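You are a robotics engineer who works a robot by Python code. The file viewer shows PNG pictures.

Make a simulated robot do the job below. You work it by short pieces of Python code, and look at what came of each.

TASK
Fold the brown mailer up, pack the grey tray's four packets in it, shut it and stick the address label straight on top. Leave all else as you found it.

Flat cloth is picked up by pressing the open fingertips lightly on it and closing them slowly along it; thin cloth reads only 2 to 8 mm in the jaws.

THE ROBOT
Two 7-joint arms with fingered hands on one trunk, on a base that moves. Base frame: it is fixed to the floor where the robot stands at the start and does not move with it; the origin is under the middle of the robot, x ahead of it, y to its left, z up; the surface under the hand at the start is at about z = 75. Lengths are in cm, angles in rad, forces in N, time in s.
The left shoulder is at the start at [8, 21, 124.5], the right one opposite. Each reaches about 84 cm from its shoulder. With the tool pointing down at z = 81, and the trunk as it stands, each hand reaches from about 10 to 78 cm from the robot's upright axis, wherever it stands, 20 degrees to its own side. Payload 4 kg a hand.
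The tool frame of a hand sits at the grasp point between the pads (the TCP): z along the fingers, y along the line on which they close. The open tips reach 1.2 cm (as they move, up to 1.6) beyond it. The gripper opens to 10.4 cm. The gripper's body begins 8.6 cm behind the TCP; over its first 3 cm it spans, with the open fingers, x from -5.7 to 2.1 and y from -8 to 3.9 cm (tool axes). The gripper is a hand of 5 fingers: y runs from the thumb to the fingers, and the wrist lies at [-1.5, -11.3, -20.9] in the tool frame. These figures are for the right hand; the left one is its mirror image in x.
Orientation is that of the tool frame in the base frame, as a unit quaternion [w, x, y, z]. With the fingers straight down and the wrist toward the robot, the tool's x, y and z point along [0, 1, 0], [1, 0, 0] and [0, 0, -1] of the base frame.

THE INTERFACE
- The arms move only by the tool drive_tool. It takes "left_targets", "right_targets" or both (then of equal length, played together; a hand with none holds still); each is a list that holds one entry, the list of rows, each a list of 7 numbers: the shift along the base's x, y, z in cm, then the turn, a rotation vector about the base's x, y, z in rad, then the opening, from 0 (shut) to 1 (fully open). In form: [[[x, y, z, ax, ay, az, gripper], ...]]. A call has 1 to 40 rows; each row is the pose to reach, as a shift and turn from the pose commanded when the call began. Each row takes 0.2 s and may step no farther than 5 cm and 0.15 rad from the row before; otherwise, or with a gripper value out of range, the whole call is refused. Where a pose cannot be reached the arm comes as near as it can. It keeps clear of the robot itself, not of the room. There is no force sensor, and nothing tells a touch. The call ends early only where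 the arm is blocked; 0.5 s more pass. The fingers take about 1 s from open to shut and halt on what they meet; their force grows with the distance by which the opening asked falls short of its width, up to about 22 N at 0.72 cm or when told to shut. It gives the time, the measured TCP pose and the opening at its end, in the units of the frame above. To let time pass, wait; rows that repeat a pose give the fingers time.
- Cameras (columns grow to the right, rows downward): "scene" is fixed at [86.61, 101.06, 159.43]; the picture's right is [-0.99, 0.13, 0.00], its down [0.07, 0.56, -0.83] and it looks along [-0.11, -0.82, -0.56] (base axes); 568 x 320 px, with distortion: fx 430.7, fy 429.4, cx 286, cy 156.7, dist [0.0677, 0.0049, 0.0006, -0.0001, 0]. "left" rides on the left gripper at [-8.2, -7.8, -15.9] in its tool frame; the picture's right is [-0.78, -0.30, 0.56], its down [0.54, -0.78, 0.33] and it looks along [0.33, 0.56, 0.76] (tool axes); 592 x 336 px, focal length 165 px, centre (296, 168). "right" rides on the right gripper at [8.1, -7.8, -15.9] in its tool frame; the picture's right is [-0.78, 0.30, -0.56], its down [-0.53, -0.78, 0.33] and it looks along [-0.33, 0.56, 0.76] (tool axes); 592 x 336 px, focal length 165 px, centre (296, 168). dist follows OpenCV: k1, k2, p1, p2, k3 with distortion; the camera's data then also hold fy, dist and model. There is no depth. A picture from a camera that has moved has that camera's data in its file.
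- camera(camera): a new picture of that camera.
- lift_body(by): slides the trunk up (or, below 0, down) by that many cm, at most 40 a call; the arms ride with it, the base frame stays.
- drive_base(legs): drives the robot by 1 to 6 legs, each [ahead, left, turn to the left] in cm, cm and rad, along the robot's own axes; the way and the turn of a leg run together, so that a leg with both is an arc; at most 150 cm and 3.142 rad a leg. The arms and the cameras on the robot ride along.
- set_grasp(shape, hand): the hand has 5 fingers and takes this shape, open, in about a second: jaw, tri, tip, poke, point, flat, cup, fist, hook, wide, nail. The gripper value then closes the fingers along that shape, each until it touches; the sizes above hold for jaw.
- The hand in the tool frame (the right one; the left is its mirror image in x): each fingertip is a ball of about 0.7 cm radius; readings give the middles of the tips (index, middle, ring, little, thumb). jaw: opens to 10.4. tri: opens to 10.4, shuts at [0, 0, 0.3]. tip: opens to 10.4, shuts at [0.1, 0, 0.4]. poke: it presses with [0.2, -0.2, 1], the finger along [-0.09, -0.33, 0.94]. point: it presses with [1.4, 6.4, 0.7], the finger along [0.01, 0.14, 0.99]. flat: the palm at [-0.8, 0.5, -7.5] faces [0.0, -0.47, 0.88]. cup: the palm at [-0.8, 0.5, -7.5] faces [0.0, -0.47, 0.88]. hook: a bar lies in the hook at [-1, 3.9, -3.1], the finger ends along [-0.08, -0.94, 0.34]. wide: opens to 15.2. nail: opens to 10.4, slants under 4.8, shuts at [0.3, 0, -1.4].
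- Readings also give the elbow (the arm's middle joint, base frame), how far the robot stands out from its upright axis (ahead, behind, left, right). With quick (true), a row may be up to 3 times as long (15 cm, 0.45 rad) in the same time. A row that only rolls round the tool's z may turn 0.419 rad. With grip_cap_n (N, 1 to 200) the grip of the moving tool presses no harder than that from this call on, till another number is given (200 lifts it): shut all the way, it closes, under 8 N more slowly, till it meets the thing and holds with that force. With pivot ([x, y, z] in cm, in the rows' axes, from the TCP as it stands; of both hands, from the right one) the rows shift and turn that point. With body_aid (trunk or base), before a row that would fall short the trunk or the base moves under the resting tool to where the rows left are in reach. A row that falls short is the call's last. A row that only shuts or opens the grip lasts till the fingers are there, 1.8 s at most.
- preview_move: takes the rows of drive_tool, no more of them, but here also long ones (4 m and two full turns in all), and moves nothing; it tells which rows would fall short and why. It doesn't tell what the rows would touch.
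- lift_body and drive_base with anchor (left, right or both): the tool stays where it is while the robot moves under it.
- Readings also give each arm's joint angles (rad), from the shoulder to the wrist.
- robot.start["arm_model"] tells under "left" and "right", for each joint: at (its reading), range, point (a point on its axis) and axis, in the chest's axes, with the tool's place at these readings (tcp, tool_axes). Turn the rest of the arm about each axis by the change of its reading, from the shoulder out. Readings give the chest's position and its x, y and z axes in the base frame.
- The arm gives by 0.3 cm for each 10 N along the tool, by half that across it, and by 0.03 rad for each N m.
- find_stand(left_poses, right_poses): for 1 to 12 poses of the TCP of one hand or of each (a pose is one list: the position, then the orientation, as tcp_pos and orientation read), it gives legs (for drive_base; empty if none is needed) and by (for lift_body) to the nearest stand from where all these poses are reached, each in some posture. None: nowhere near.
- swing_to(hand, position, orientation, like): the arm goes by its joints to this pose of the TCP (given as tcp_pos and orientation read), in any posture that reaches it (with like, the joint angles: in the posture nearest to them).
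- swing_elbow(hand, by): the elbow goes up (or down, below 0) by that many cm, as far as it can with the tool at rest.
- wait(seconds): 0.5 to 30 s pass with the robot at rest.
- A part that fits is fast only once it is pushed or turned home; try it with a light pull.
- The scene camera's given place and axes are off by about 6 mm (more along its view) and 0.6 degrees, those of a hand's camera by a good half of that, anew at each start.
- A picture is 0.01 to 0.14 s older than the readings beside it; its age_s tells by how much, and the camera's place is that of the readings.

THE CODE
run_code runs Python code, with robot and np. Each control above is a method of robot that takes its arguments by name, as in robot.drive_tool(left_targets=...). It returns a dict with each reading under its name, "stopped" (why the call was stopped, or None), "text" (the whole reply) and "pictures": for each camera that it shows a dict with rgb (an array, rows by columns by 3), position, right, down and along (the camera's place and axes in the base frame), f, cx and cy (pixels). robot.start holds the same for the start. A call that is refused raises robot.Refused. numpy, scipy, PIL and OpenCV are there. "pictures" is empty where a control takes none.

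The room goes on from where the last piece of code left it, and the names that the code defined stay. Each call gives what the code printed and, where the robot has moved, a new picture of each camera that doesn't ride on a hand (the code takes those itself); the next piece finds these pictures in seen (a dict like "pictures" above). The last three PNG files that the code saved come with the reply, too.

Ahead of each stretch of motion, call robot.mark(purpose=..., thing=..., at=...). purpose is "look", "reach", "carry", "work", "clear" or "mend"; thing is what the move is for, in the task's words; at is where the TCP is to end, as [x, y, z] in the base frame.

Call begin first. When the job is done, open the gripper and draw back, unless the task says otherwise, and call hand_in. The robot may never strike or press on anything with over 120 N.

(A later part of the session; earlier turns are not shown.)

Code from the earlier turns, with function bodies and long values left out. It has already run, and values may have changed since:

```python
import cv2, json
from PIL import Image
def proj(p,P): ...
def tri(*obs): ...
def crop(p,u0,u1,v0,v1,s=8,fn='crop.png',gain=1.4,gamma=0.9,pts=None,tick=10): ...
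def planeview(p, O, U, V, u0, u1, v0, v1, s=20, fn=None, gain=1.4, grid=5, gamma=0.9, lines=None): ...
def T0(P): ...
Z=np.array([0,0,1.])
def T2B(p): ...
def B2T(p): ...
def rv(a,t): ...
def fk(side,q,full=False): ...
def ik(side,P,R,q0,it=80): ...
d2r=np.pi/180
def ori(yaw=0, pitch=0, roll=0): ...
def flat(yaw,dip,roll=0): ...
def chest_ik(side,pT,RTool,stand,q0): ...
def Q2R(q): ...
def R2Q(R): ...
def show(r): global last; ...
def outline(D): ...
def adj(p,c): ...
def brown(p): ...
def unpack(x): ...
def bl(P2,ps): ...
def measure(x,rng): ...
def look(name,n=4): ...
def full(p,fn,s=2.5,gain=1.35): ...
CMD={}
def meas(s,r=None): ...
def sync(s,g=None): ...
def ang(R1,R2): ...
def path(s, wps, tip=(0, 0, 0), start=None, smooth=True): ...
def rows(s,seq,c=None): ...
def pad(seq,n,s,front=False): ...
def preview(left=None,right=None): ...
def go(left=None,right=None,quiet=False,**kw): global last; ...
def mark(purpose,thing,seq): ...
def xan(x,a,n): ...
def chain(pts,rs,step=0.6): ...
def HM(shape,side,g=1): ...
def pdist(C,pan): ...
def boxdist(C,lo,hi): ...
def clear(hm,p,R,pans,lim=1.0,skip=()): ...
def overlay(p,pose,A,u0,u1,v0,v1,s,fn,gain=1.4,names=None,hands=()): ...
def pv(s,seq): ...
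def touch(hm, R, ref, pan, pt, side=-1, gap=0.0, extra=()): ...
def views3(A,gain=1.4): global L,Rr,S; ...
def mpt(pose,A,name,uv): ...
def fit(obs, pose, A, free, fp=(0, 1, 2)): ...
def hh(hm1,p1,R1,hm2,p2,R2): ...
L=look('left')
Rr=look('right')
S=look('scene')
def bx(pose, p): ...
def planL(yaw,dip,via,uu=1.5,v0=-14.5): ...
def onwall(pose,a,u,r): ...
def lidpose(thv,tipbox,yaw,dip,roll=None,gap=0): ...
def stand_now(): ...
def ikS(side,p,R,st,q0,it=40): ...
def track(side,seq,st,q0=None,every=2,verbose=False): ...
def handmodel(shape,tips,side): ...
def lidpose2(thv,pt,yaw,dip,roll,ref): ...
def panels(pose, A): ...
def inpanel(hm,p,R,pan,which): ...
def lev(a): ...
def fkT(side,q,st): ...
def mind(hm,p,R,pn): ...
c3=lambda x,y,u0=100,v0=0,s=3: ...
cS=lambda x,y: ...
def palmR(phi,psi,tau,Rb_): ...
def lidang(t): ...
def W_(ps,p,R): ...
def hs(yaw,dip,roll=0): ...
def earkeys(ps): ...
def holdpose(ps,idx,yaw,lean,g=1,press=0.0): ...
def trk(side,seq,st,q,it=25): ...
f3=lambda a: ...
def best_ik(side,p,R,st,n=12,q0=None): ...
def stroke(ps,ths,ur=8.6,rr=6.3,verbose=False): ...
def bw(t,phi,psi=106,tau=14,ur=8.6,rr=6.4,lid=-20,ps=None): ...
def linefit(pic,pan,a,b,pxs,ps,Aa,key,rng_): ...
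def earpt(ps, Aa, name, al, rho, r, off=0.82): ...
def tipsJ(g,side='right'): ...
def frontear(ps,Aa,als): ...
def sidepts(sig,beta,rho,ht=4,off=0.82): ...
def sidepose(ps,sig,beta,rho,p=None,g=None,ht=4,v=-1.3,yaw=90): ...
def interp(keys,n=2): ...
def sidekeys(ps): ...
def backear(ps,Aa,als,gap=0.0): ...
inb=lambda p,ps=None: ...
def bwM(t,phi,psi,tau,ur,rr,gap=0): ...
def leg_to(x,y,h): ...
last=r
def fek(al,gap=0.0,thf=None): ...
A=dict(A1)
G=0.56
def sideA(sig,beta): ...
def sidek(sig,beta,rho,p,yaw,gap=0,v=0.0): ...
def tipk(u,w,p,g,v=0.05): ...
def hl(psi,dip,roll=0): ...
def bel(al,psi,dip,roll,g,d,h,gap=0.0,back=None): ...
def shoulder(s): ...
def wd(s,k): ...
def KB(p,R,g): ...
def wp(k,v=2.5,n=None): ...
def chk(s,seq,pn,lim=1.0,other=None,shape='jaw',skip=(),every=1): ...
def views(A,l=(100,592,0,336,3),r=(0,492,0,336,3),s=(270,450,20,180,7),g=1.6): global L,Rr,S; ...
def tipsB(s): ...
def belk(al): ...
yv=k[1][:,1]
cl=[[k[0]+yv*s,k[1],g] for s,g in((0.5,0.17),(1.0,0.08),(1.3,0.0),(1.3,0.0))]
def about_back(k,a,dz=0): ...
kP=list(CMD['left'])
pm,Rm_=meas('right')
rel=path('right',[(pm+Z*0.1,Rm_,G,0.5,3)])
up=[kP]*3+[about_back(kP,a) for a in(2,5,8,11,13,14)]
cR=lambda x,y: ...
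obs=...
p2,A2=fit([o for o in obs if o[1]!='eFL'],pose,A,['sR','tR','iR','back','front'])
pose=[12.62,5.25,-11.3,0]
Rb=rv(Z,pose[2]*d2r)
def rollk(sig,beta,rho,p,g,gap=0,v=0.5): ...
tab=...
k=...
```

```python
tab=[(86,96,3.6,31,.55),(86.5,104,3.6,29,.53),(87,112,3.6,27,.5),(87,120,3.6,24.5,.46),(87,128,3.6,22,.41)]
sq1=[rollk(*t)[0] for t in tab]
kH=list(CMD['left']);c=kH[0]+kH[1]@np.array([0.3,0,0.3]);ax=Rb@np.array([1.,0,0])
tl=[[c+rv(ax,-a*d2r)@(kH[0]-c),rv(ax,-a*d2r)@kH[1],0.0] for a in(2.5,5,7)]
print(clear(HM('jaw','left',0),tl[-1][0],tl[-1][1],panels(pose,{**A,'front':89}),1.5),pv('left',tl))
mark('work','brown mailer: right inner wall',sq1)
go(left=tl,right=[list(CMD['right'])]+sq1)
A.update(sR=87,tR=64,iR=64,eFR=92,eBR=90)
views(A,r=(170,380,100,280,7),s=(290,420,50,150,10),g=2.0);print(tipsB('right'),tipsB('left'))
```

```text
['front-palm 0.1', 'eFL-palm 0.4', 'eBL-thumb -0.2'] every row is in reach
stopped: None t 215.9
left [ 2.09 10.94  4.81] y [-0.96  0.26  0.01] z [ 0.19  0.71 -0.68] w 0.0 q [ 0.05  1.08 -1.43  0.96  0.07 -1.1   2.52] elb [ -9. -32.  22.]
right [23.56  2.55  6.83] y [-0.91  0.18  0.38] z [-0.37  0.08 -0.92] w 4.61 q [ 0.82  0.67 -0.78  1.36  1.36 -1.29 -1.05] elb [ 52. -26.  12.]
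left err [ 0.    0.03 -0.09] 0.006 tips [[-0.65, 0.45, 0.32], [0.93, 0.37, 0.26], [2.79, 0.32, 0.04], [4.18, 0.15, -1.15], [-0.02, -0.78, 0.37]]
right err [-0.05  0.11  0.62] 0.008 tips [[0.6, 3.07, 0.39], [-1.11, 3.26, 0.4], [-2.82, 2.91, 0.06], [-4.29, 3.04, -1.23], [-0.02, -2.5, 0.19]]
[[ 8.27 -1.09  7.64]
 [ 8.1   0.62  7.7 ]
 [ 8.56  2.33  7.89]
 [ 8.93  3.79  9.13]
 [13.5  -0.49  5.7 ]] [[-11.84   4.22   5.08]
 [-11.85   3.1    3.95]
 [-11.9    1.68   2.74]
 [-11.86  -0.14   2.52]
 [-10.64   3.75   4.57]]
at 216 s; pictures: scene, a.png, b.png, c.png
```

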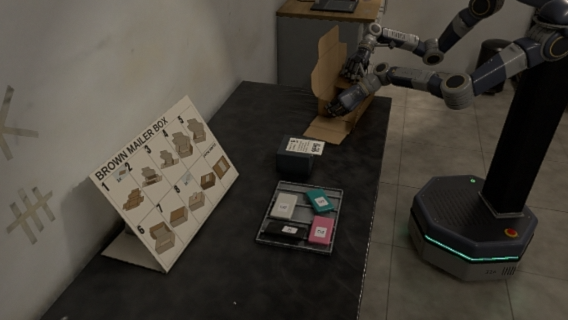

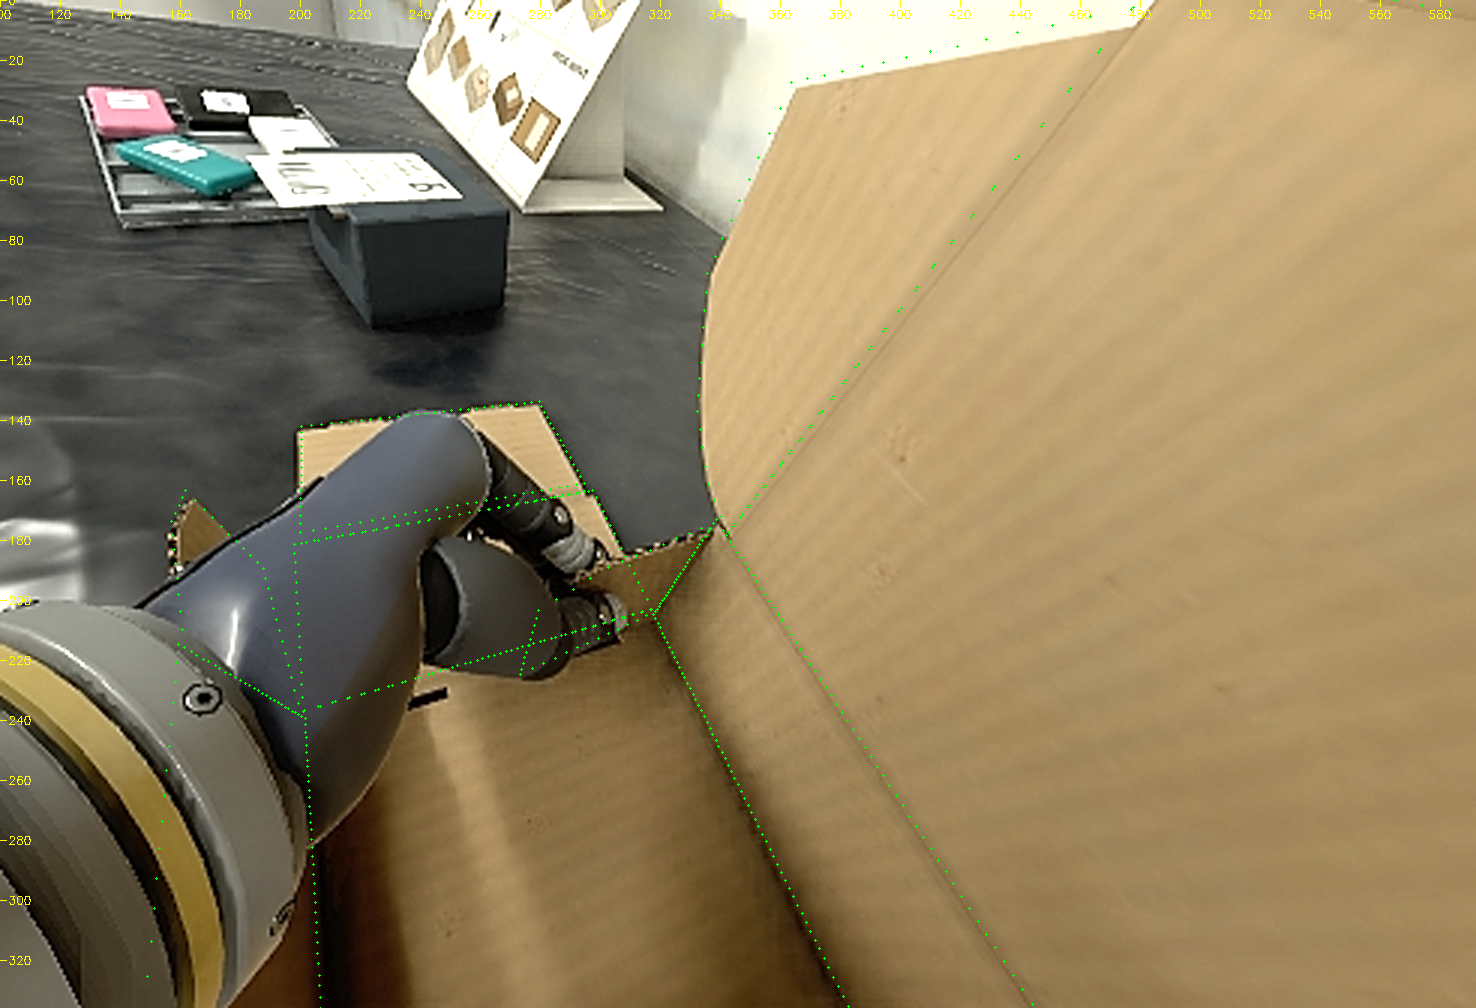

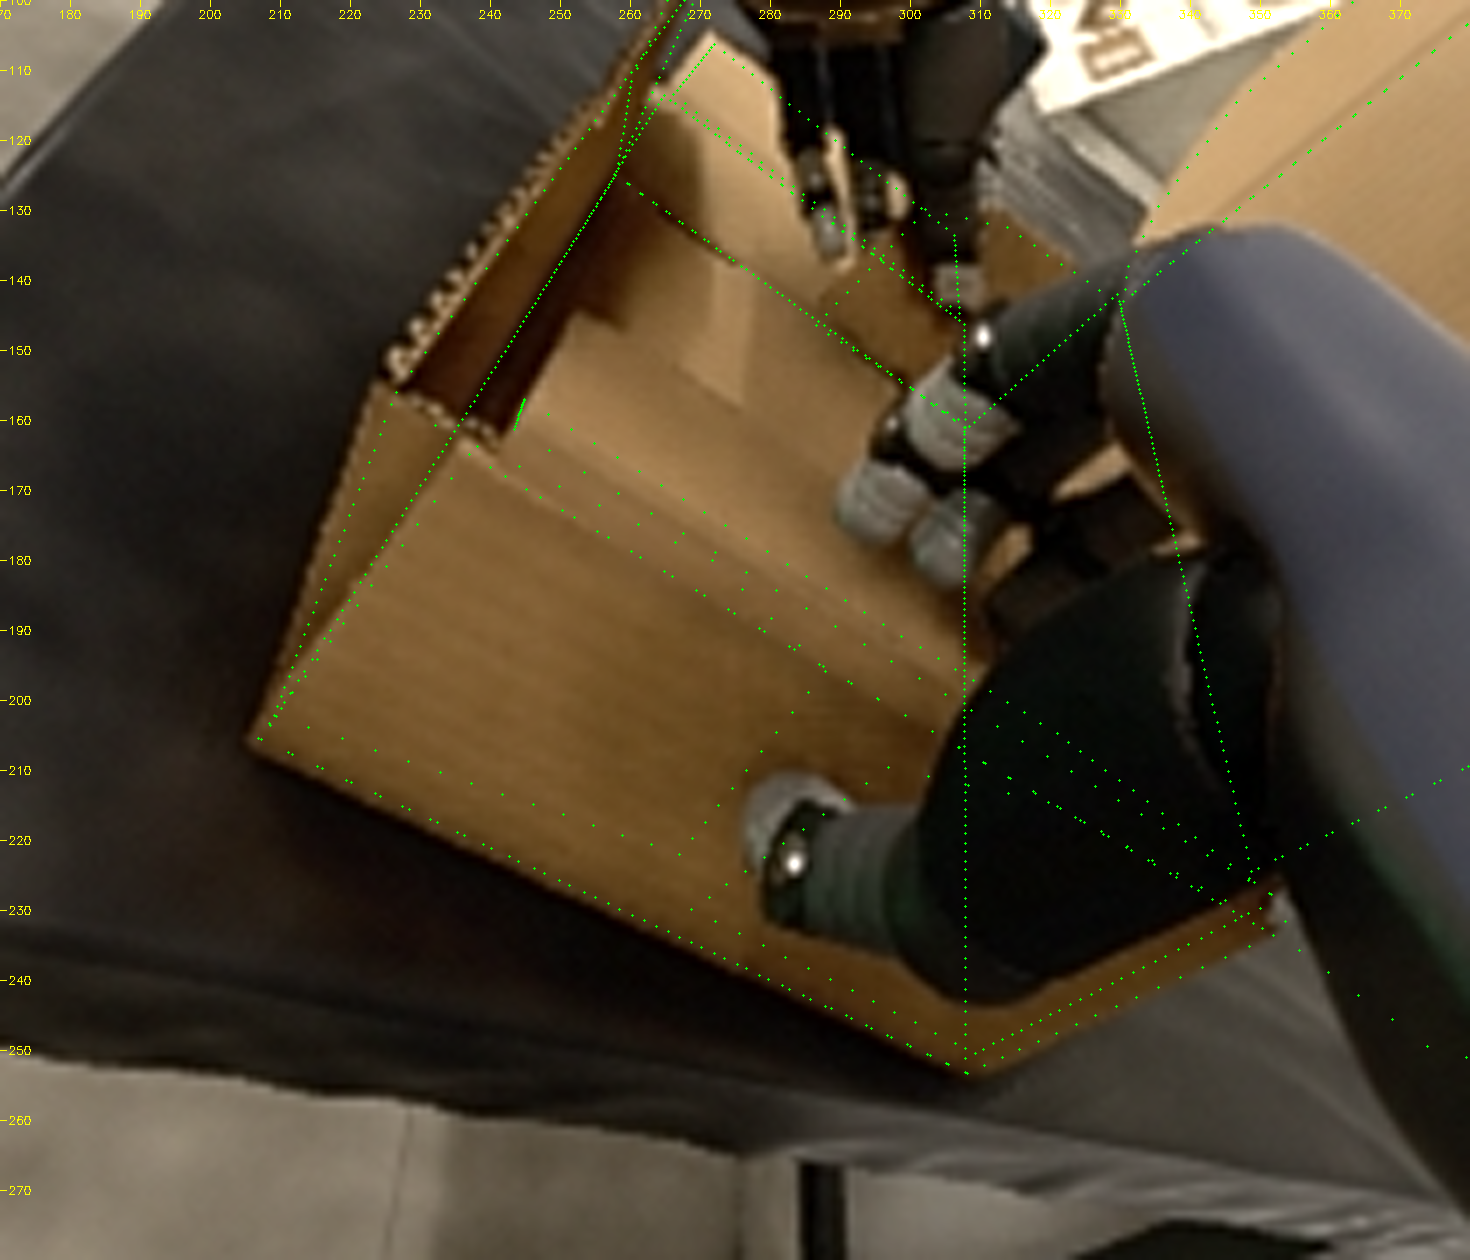

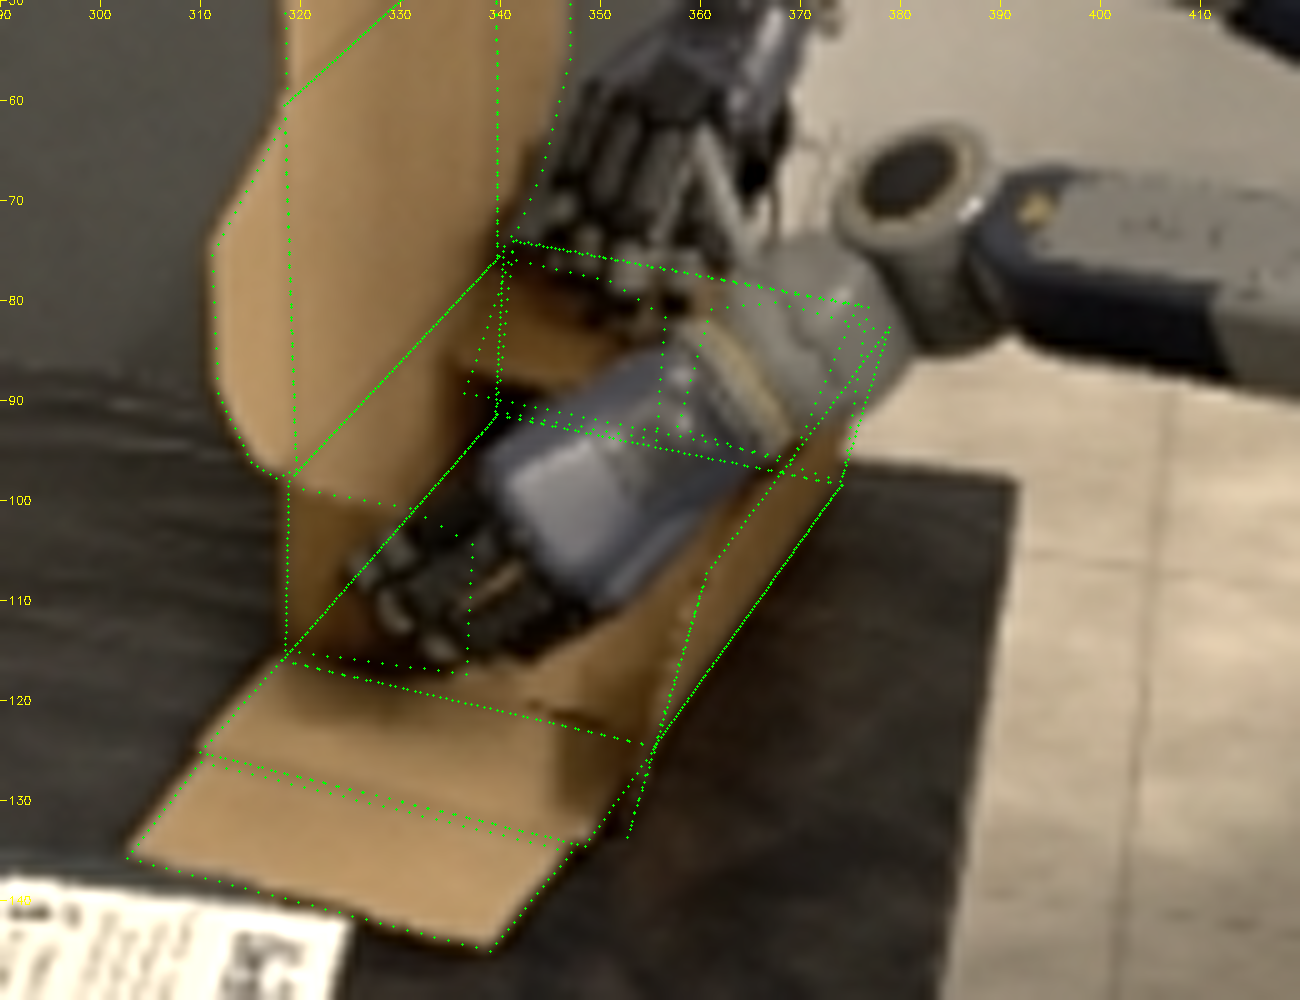

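```python
cR=lambda x,y:(170+x/7,100+y/7)
obs=[(Rr,'sR',(12.1,-7.75),cR(247,742)),(Rr,'sR',(20.1,-7.75),cR(458,452)),(Rr,'sR',(12.1,7.75),cR(975,1080)),(Rr,'front',(11.8,-15.43),cR(388,360)),(Rr,'iR',(20.72,-7.45),cR(512,432)),(Rr,'iR',(28.28,-7.1),cR(577,313)),
(L,'iL',(-28.28,-7.1),c3(298,432)),(L,'iL',(-28.28,7.1),c3(538,405)),(S,'iR',(28.28,7.1),(290+455/10,50+358/10)),(S,'iL',(-28.28,7.1),(290+127/10,50+855/10)),(S,'iL',(-28.28,-7.1),(290+490/10,50+950/10))]
p2,A2=fit(obs,pose,A,['sR','tR','iR','front'])
im=crop(Rr,212,272,135,185,s=24,fn=None,gain=2.6)
for al,col in((90,(0,255,0)),(100,(255,0,0)),(110,(0,128,255))):
    for d in np.arange(0,4.9,0.4):
        q=proj(Rr,mpt(p2,{**A2,'eFR':al},'eFR',(11.8+d,-15.2+d*0.3/4.8)));cv2.circle(im,(int((q[0]-212)*24),int((q[1]-135)*24)),3,col,-1)
Image.fromarray(im).save('a.png')
for n,q in(('eBR',(16.6,14.9)),('eFR',(16.6,-14.9)),('iR',(20.72,0)),('iR',(28.28,0))):print(n,inb(B2T(mpt(p2,A2,n,q)),p2).round(2))
```

```text
pose [ 12.62   5.16 -11.33   0.  ] {'sR': np.float64(86.5), 'tR': np.float64(56.6), 'iR': np.float64(56.7), 'front': np.float64(79.8)} res [ 0.9 -0.8  0.3  0.4 -1.5 -1.  -1.5  3.4 -0.6 -0.6  0.2  0.1  0.6 -1.8
  0.1 -1.   0.8  0.3  0.2  0.4  0.2  0.1]
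eBR [11.8   3.09  7.32]
eFR [11.63 -4.25  7.93]
iR [12.09 -0.    8.36]
iR [4.98 0.   5.79]
at 216 s; pictures: a.png
```

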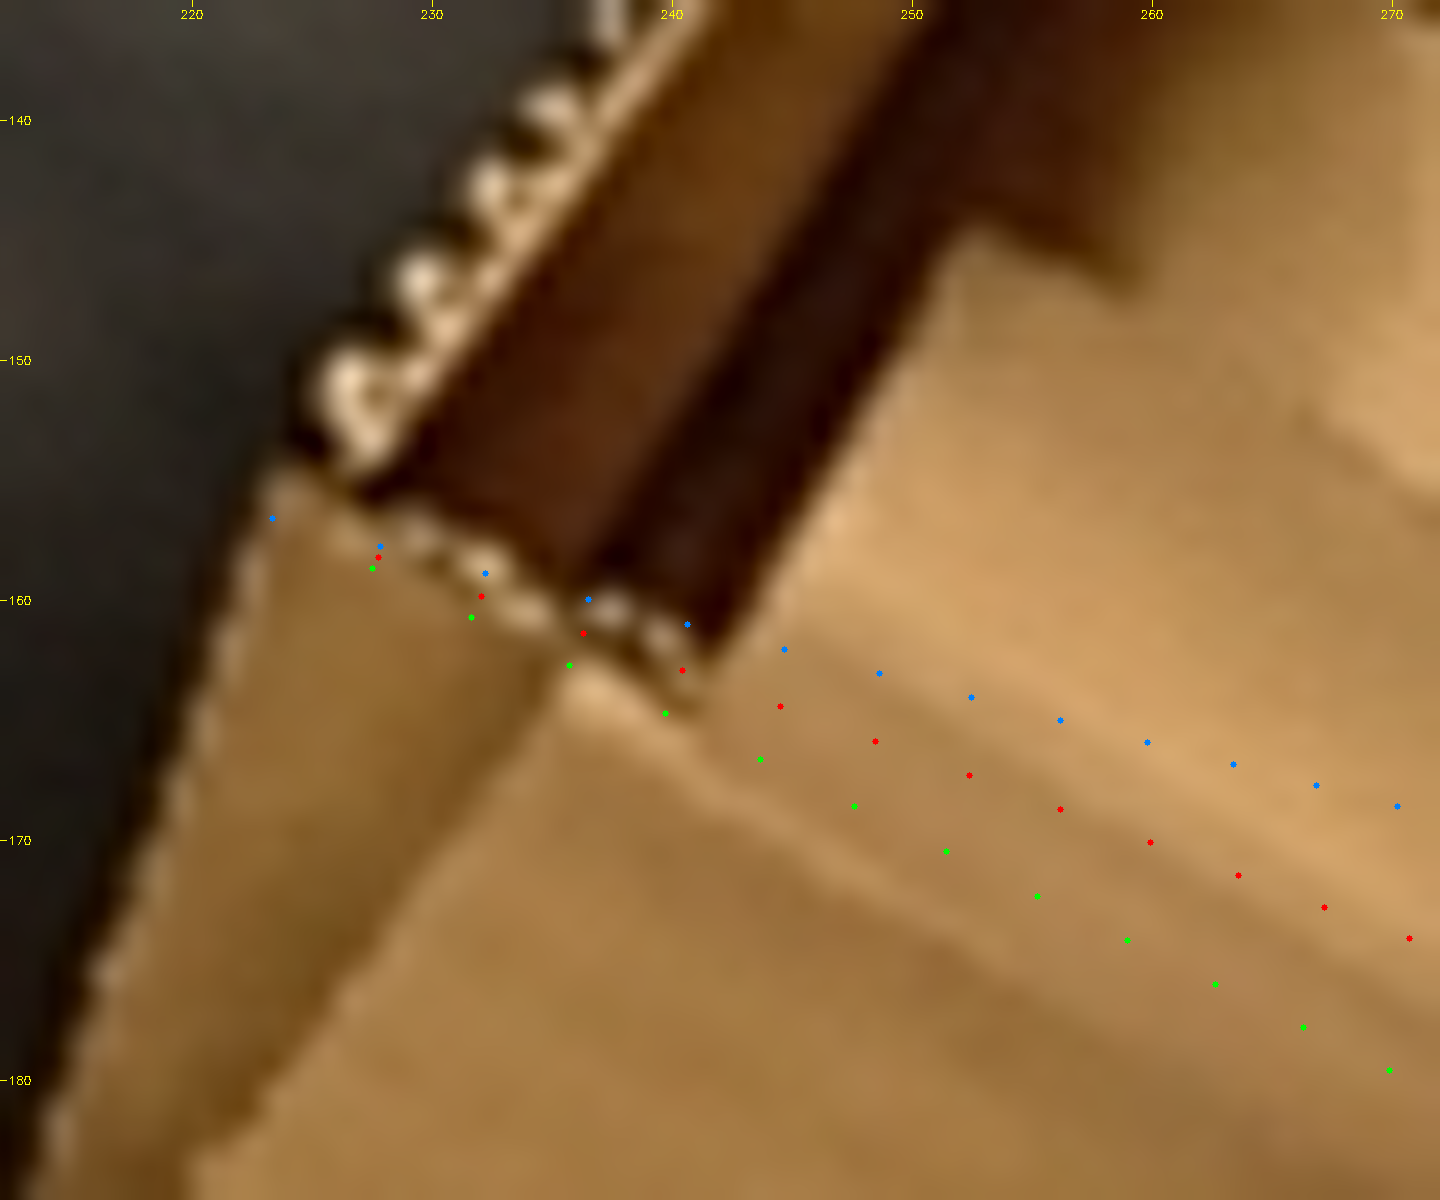

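```python
tab=[(89,130,3.7,20,.36),(90,138,3.7,17,.31),(90,147,3.9,14,.26),(90,156,4.0,10,.21),(90,164,4.1,7,.165)]
sq2=[rollk(*t)[0] for t in tab]
for k in sq2:
    tp=np.array([inb(k[0]+k[1]@x) for x in tipsJ(k[2])]);print(inb(k[0]).round(2),tp[1].round(2),tp[4].round(2))
mark('work','brown mailer: right inner wall',sq2)
r=go(right=sq2,grip_cap_n=15)
print([l for l in r['text'].split('\n') if ':' not in l or 'click' in l or 'sound' in l or 'hear' in l])
A.update(sR=90,tR=82,iR=82,eFR=90,eBR=90,front=80)
views(A,r=(170,380,100,280,7),s=(290,420,50,150,10),g=2.0);print(tipsB('right'),tipsB('left'))
```

```text
[10.84 -0.6   6.08] [8.29 0.5  6.58] [13.27 -0.6   4.91]
[10.76 -0.6   5.73] [8.44 0.5  6.02] [12.99 -0.6   4.77]
[10.78 -0.6   5.24] [8.69 0.5  5.35] [12.8  -0.6   4.46]
[10.95 -0.6   4.89] [9.12 0.5  4.81] [12.77 -0.6   4.29]
[11.16 -0.6   4.58] [9.57 0.5  4.37] [12.77 -0.6   4.09]
stopped: None t 217.5
left [ 2.11 10.93  4.81] y [-0.96  0.26  0.01] z [ 0.19  0.71 -0.68] w 0.0 q [ 0.04  1.08 -1.43  0.96  0.07 -1.1   2.52] elb [ -9. -32.  22.]
right [23.46  2.84  5.07] y [-0.97  0.2   0.13] z [-0.12  0.03 -0.99] w 3.64 q [ 0.73  0.79 -0.87  1.34  1.18 -1.34 -0.86] elb [ 52. -23.  14.]
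left err [ 0.02  0.03 -0.09] 0.006 tips [[-0.65, 0.45, 0.32], [0.93, 0.37, 0.26], [2.79, 0.32, 0.04], [4.18, 0.15, -1.15], [-0.02, -0.78, 0.37]]
right err [0.02 0.36 0.49] 0.007 tips [[0.59, 2.52, 0.41], [-1.12, 2.61, 0.39], [-2.72, 2.53, -0.04], [-4.28, 2.43, -1.15], [-0.08, -2.16, 0.27]]
[]
[[ 8.55 -0.82  4.98]
 [ 8.47  0.89  5.02]
 [ 8.61  2.48  5.44]
 [ 8.85  4.04  6.54]
 [13.22 -0.16  4.53]] [[-11.82   4.22   5.08]
 [-11.83   3.1    3.95]
 [-11.89   1.68   2.74]
 [-11.85  -0.15   2.52]
 [-10.63   3.74   4.57]]
at 217 s; pictures: scene, a.png, b.png, c.png
```

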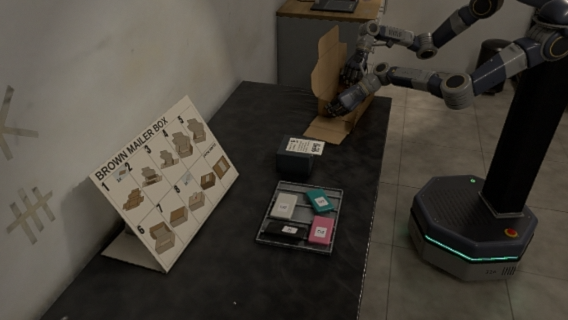

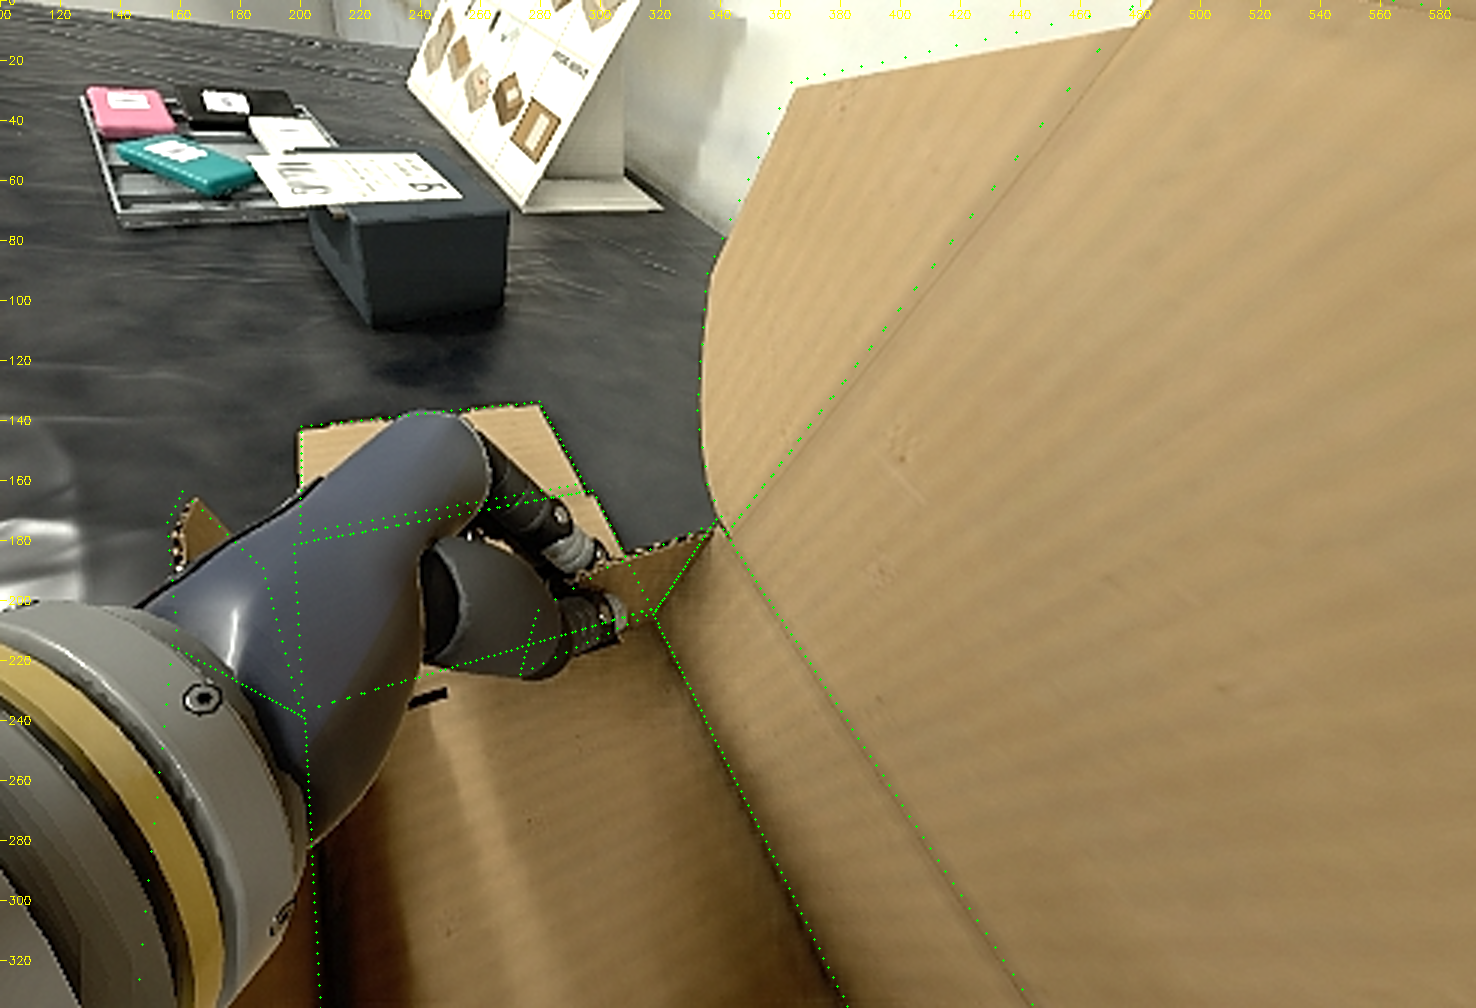

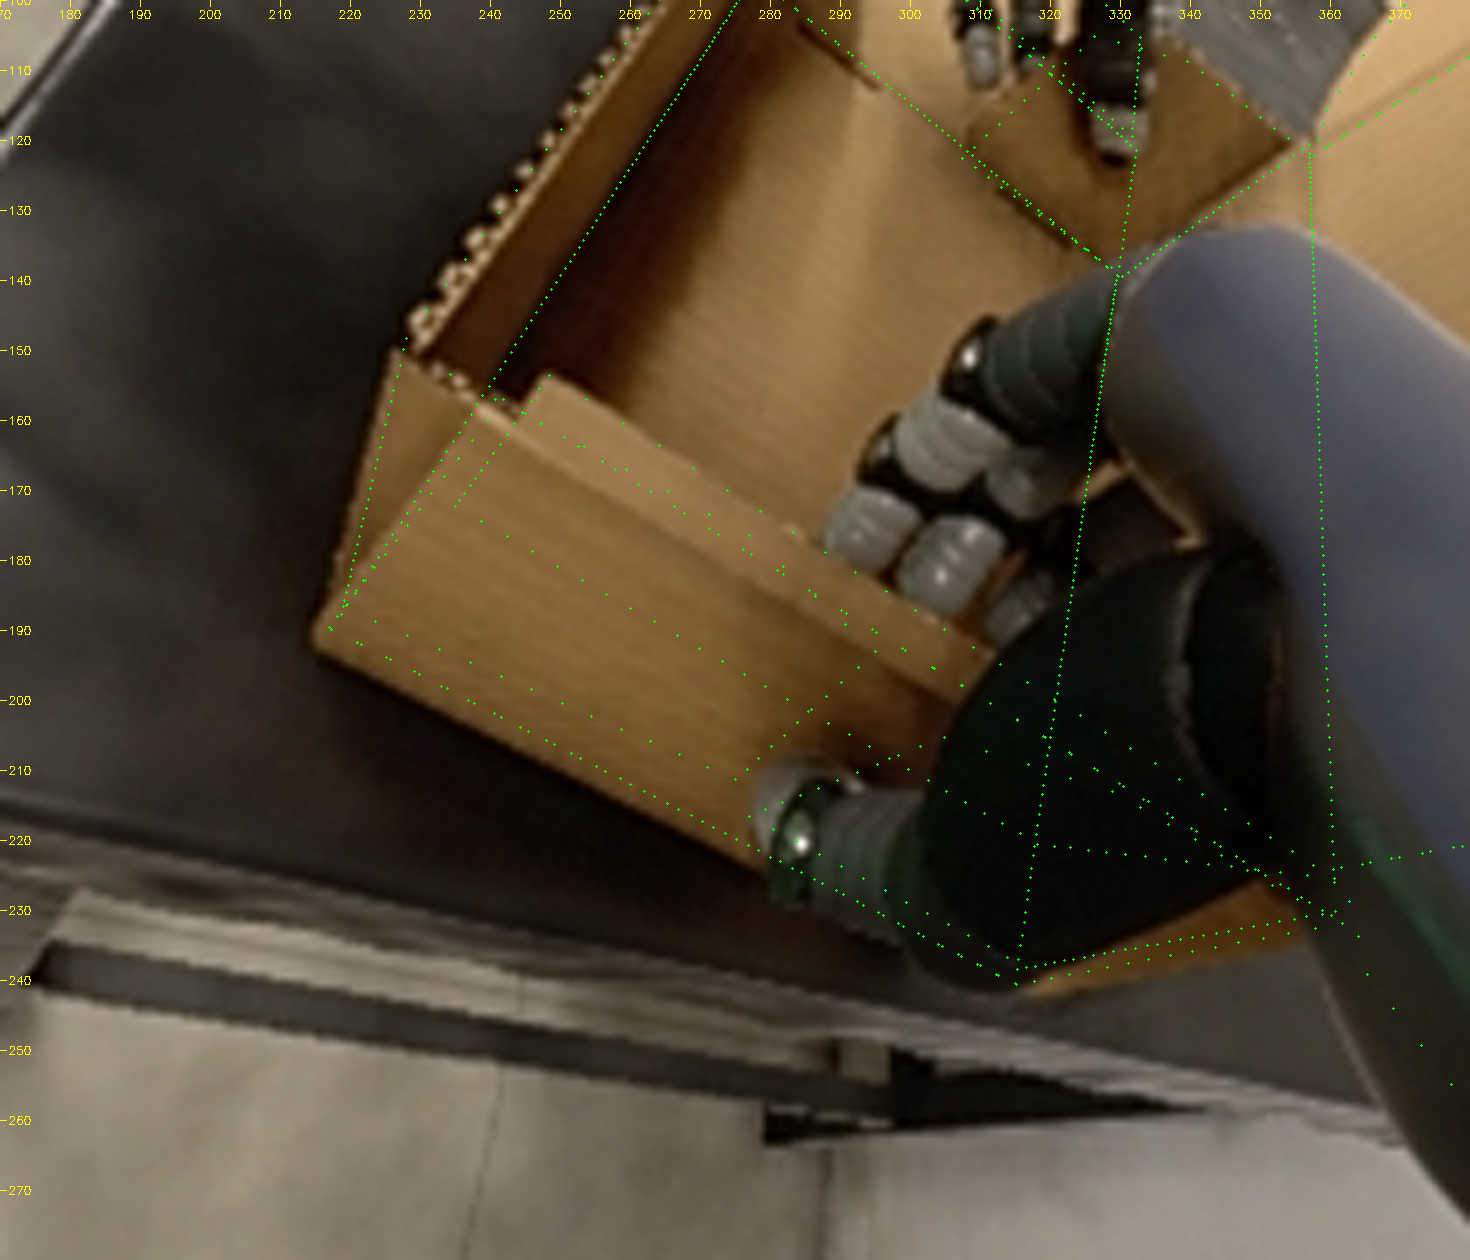

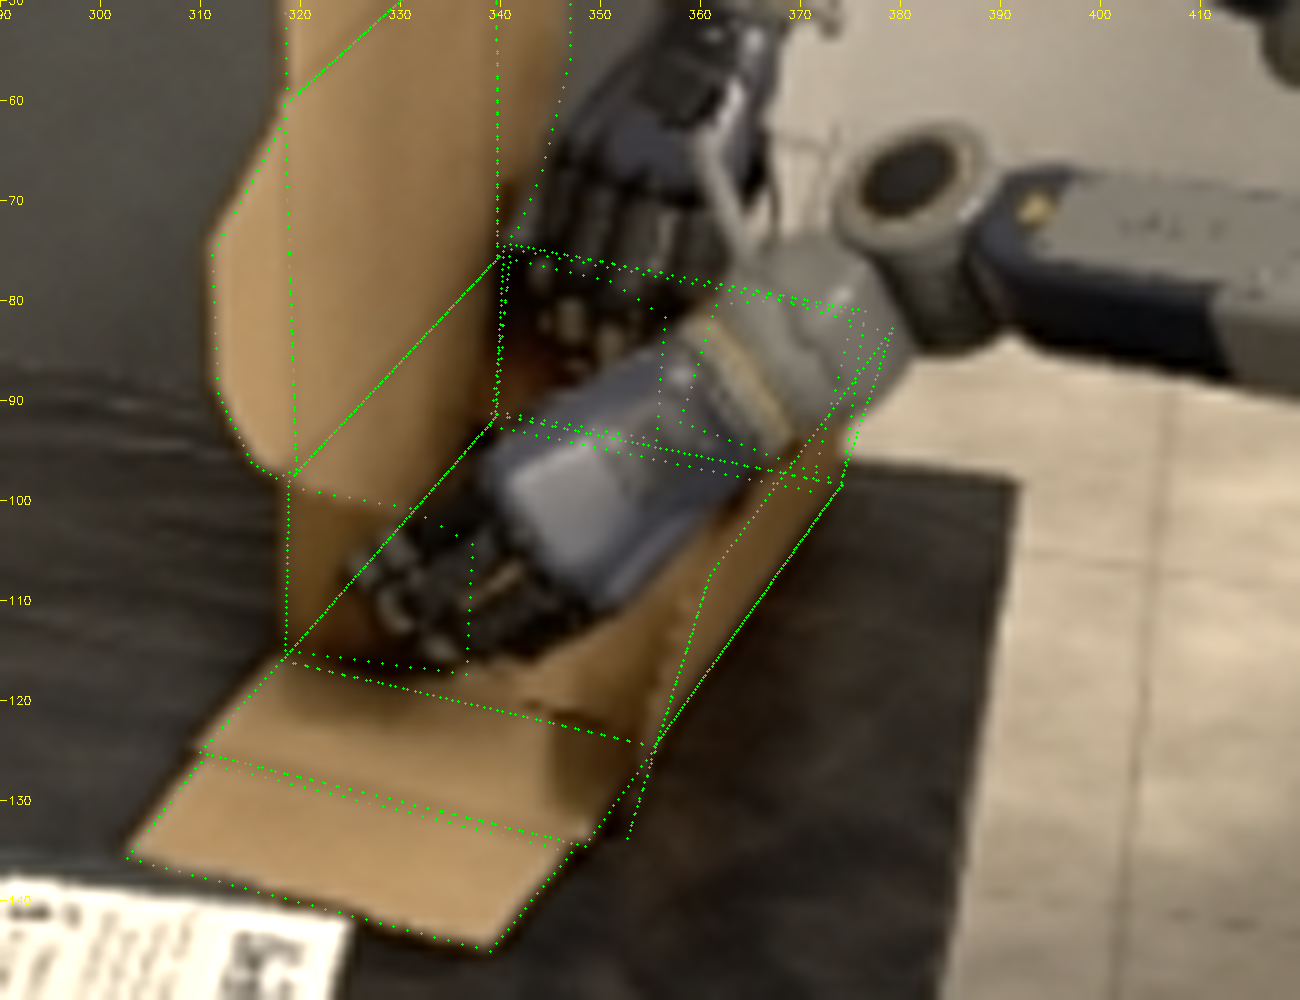

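```python
def pinR(u,w,p,g,v=-0.35): return [bx(pose,(u,v,w)),Rb@ori(90,p),g]
sq3=[pinR(11.15,4.1,6,.12),pinR(11.25,3.6,4,.06),pinR(11.4,3.1,2,0),pinR(11.55,2.7,1,0),pinR(11.65,2.6,0,0)]
pn=panels(pose,{**A,'tR':90,'iR':90})
print(clear(HM('jaw','right',0.07),sq3[-1][0],sq3[-1][1],pn,1.5),pv('right',sq3))
mark('work','brown mailer: right inner wall',sq3)
r=go(right=sq3,grip_cap_n=200)
print(r['text'][:200])
A.update(sR=90,tR=88,iR=88)
views(A,r=(170,380,80,260,7),s=(290,420,50,150,10),g=2.0);print(tipsB('right'),tipsB('left'))
```

```text
['base-middle 1.4', 'eFR-thumb 0.2', 'eBR-middle 0.4', 'sR-thumb -0.1', 'tR-thumb 0.6', 'iR-index 0.1'] every row is in reach
stopped: None t 219.0
left [ 2.13 10.88  4.8 ] y [-0.96  0.26  0.01] z [ 0.19  0.71 -0.68] w 0.0 q [ 0.04  1.08 -1.43  0.95  0.08 -1.09  2.52] elb [ -9. -32.  22.]
right [23.49  2.98  4.52] y [-0.98  0.2   0.03] z [-0.02  0.01 -1.  ] w 3.63 q [ 0.69  0.84 -0.9   1.3   1.13 -1.37 -0.81] elb [ 51. -22.  16.]
left err [ 0.04 -0.03 -0.1 ] 0.006 tips [[-0.61, 0.39, 0.48], [0.93, 0.37, 0.26], [2.74, 0.32, -0.02], [4.18, 0.15, -1.15], [-0.02, -0.78, 0.37]]
right err [-0.48  0.36  1.92] 0.027 tips [[0.63, 2.26, 0.33], [-1.06, 2.58, 0.33], [-2.81, 2.39, -0.04], [-4.29, 2.35, -1.27], [0.12, -2.08, 0.19]]
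clock: 219.0
left_tcp_pos: [50.47, -43.75, 79.8]
left_orientation: [0.381, 0.299, 0.866, -0.126]
left_gripper_width: 0.0
left_shape: jaw
left_fingertips: [[-0.61, 0.39, 0.48], [0.93, 0.37, 0.26], [2.7
[[ 8.84 -0.72  4.24]
 [ 8.52  0.97  4.27]
 [ 8.72  2.71  4.65]
 [ 8.79  4.18  5.89]
 [13.18 -0.22  4.28]] [[-11.73   4.25   4.93]
 [-11.8    3.05   3.94]
 [-11.86   1.62   2.8 ]
 [-11.81  -0.2    2.51]
 [-10.6    3.69   4.56]]
at 219 s; pictures: scene, a.png, b.png, c.png
```

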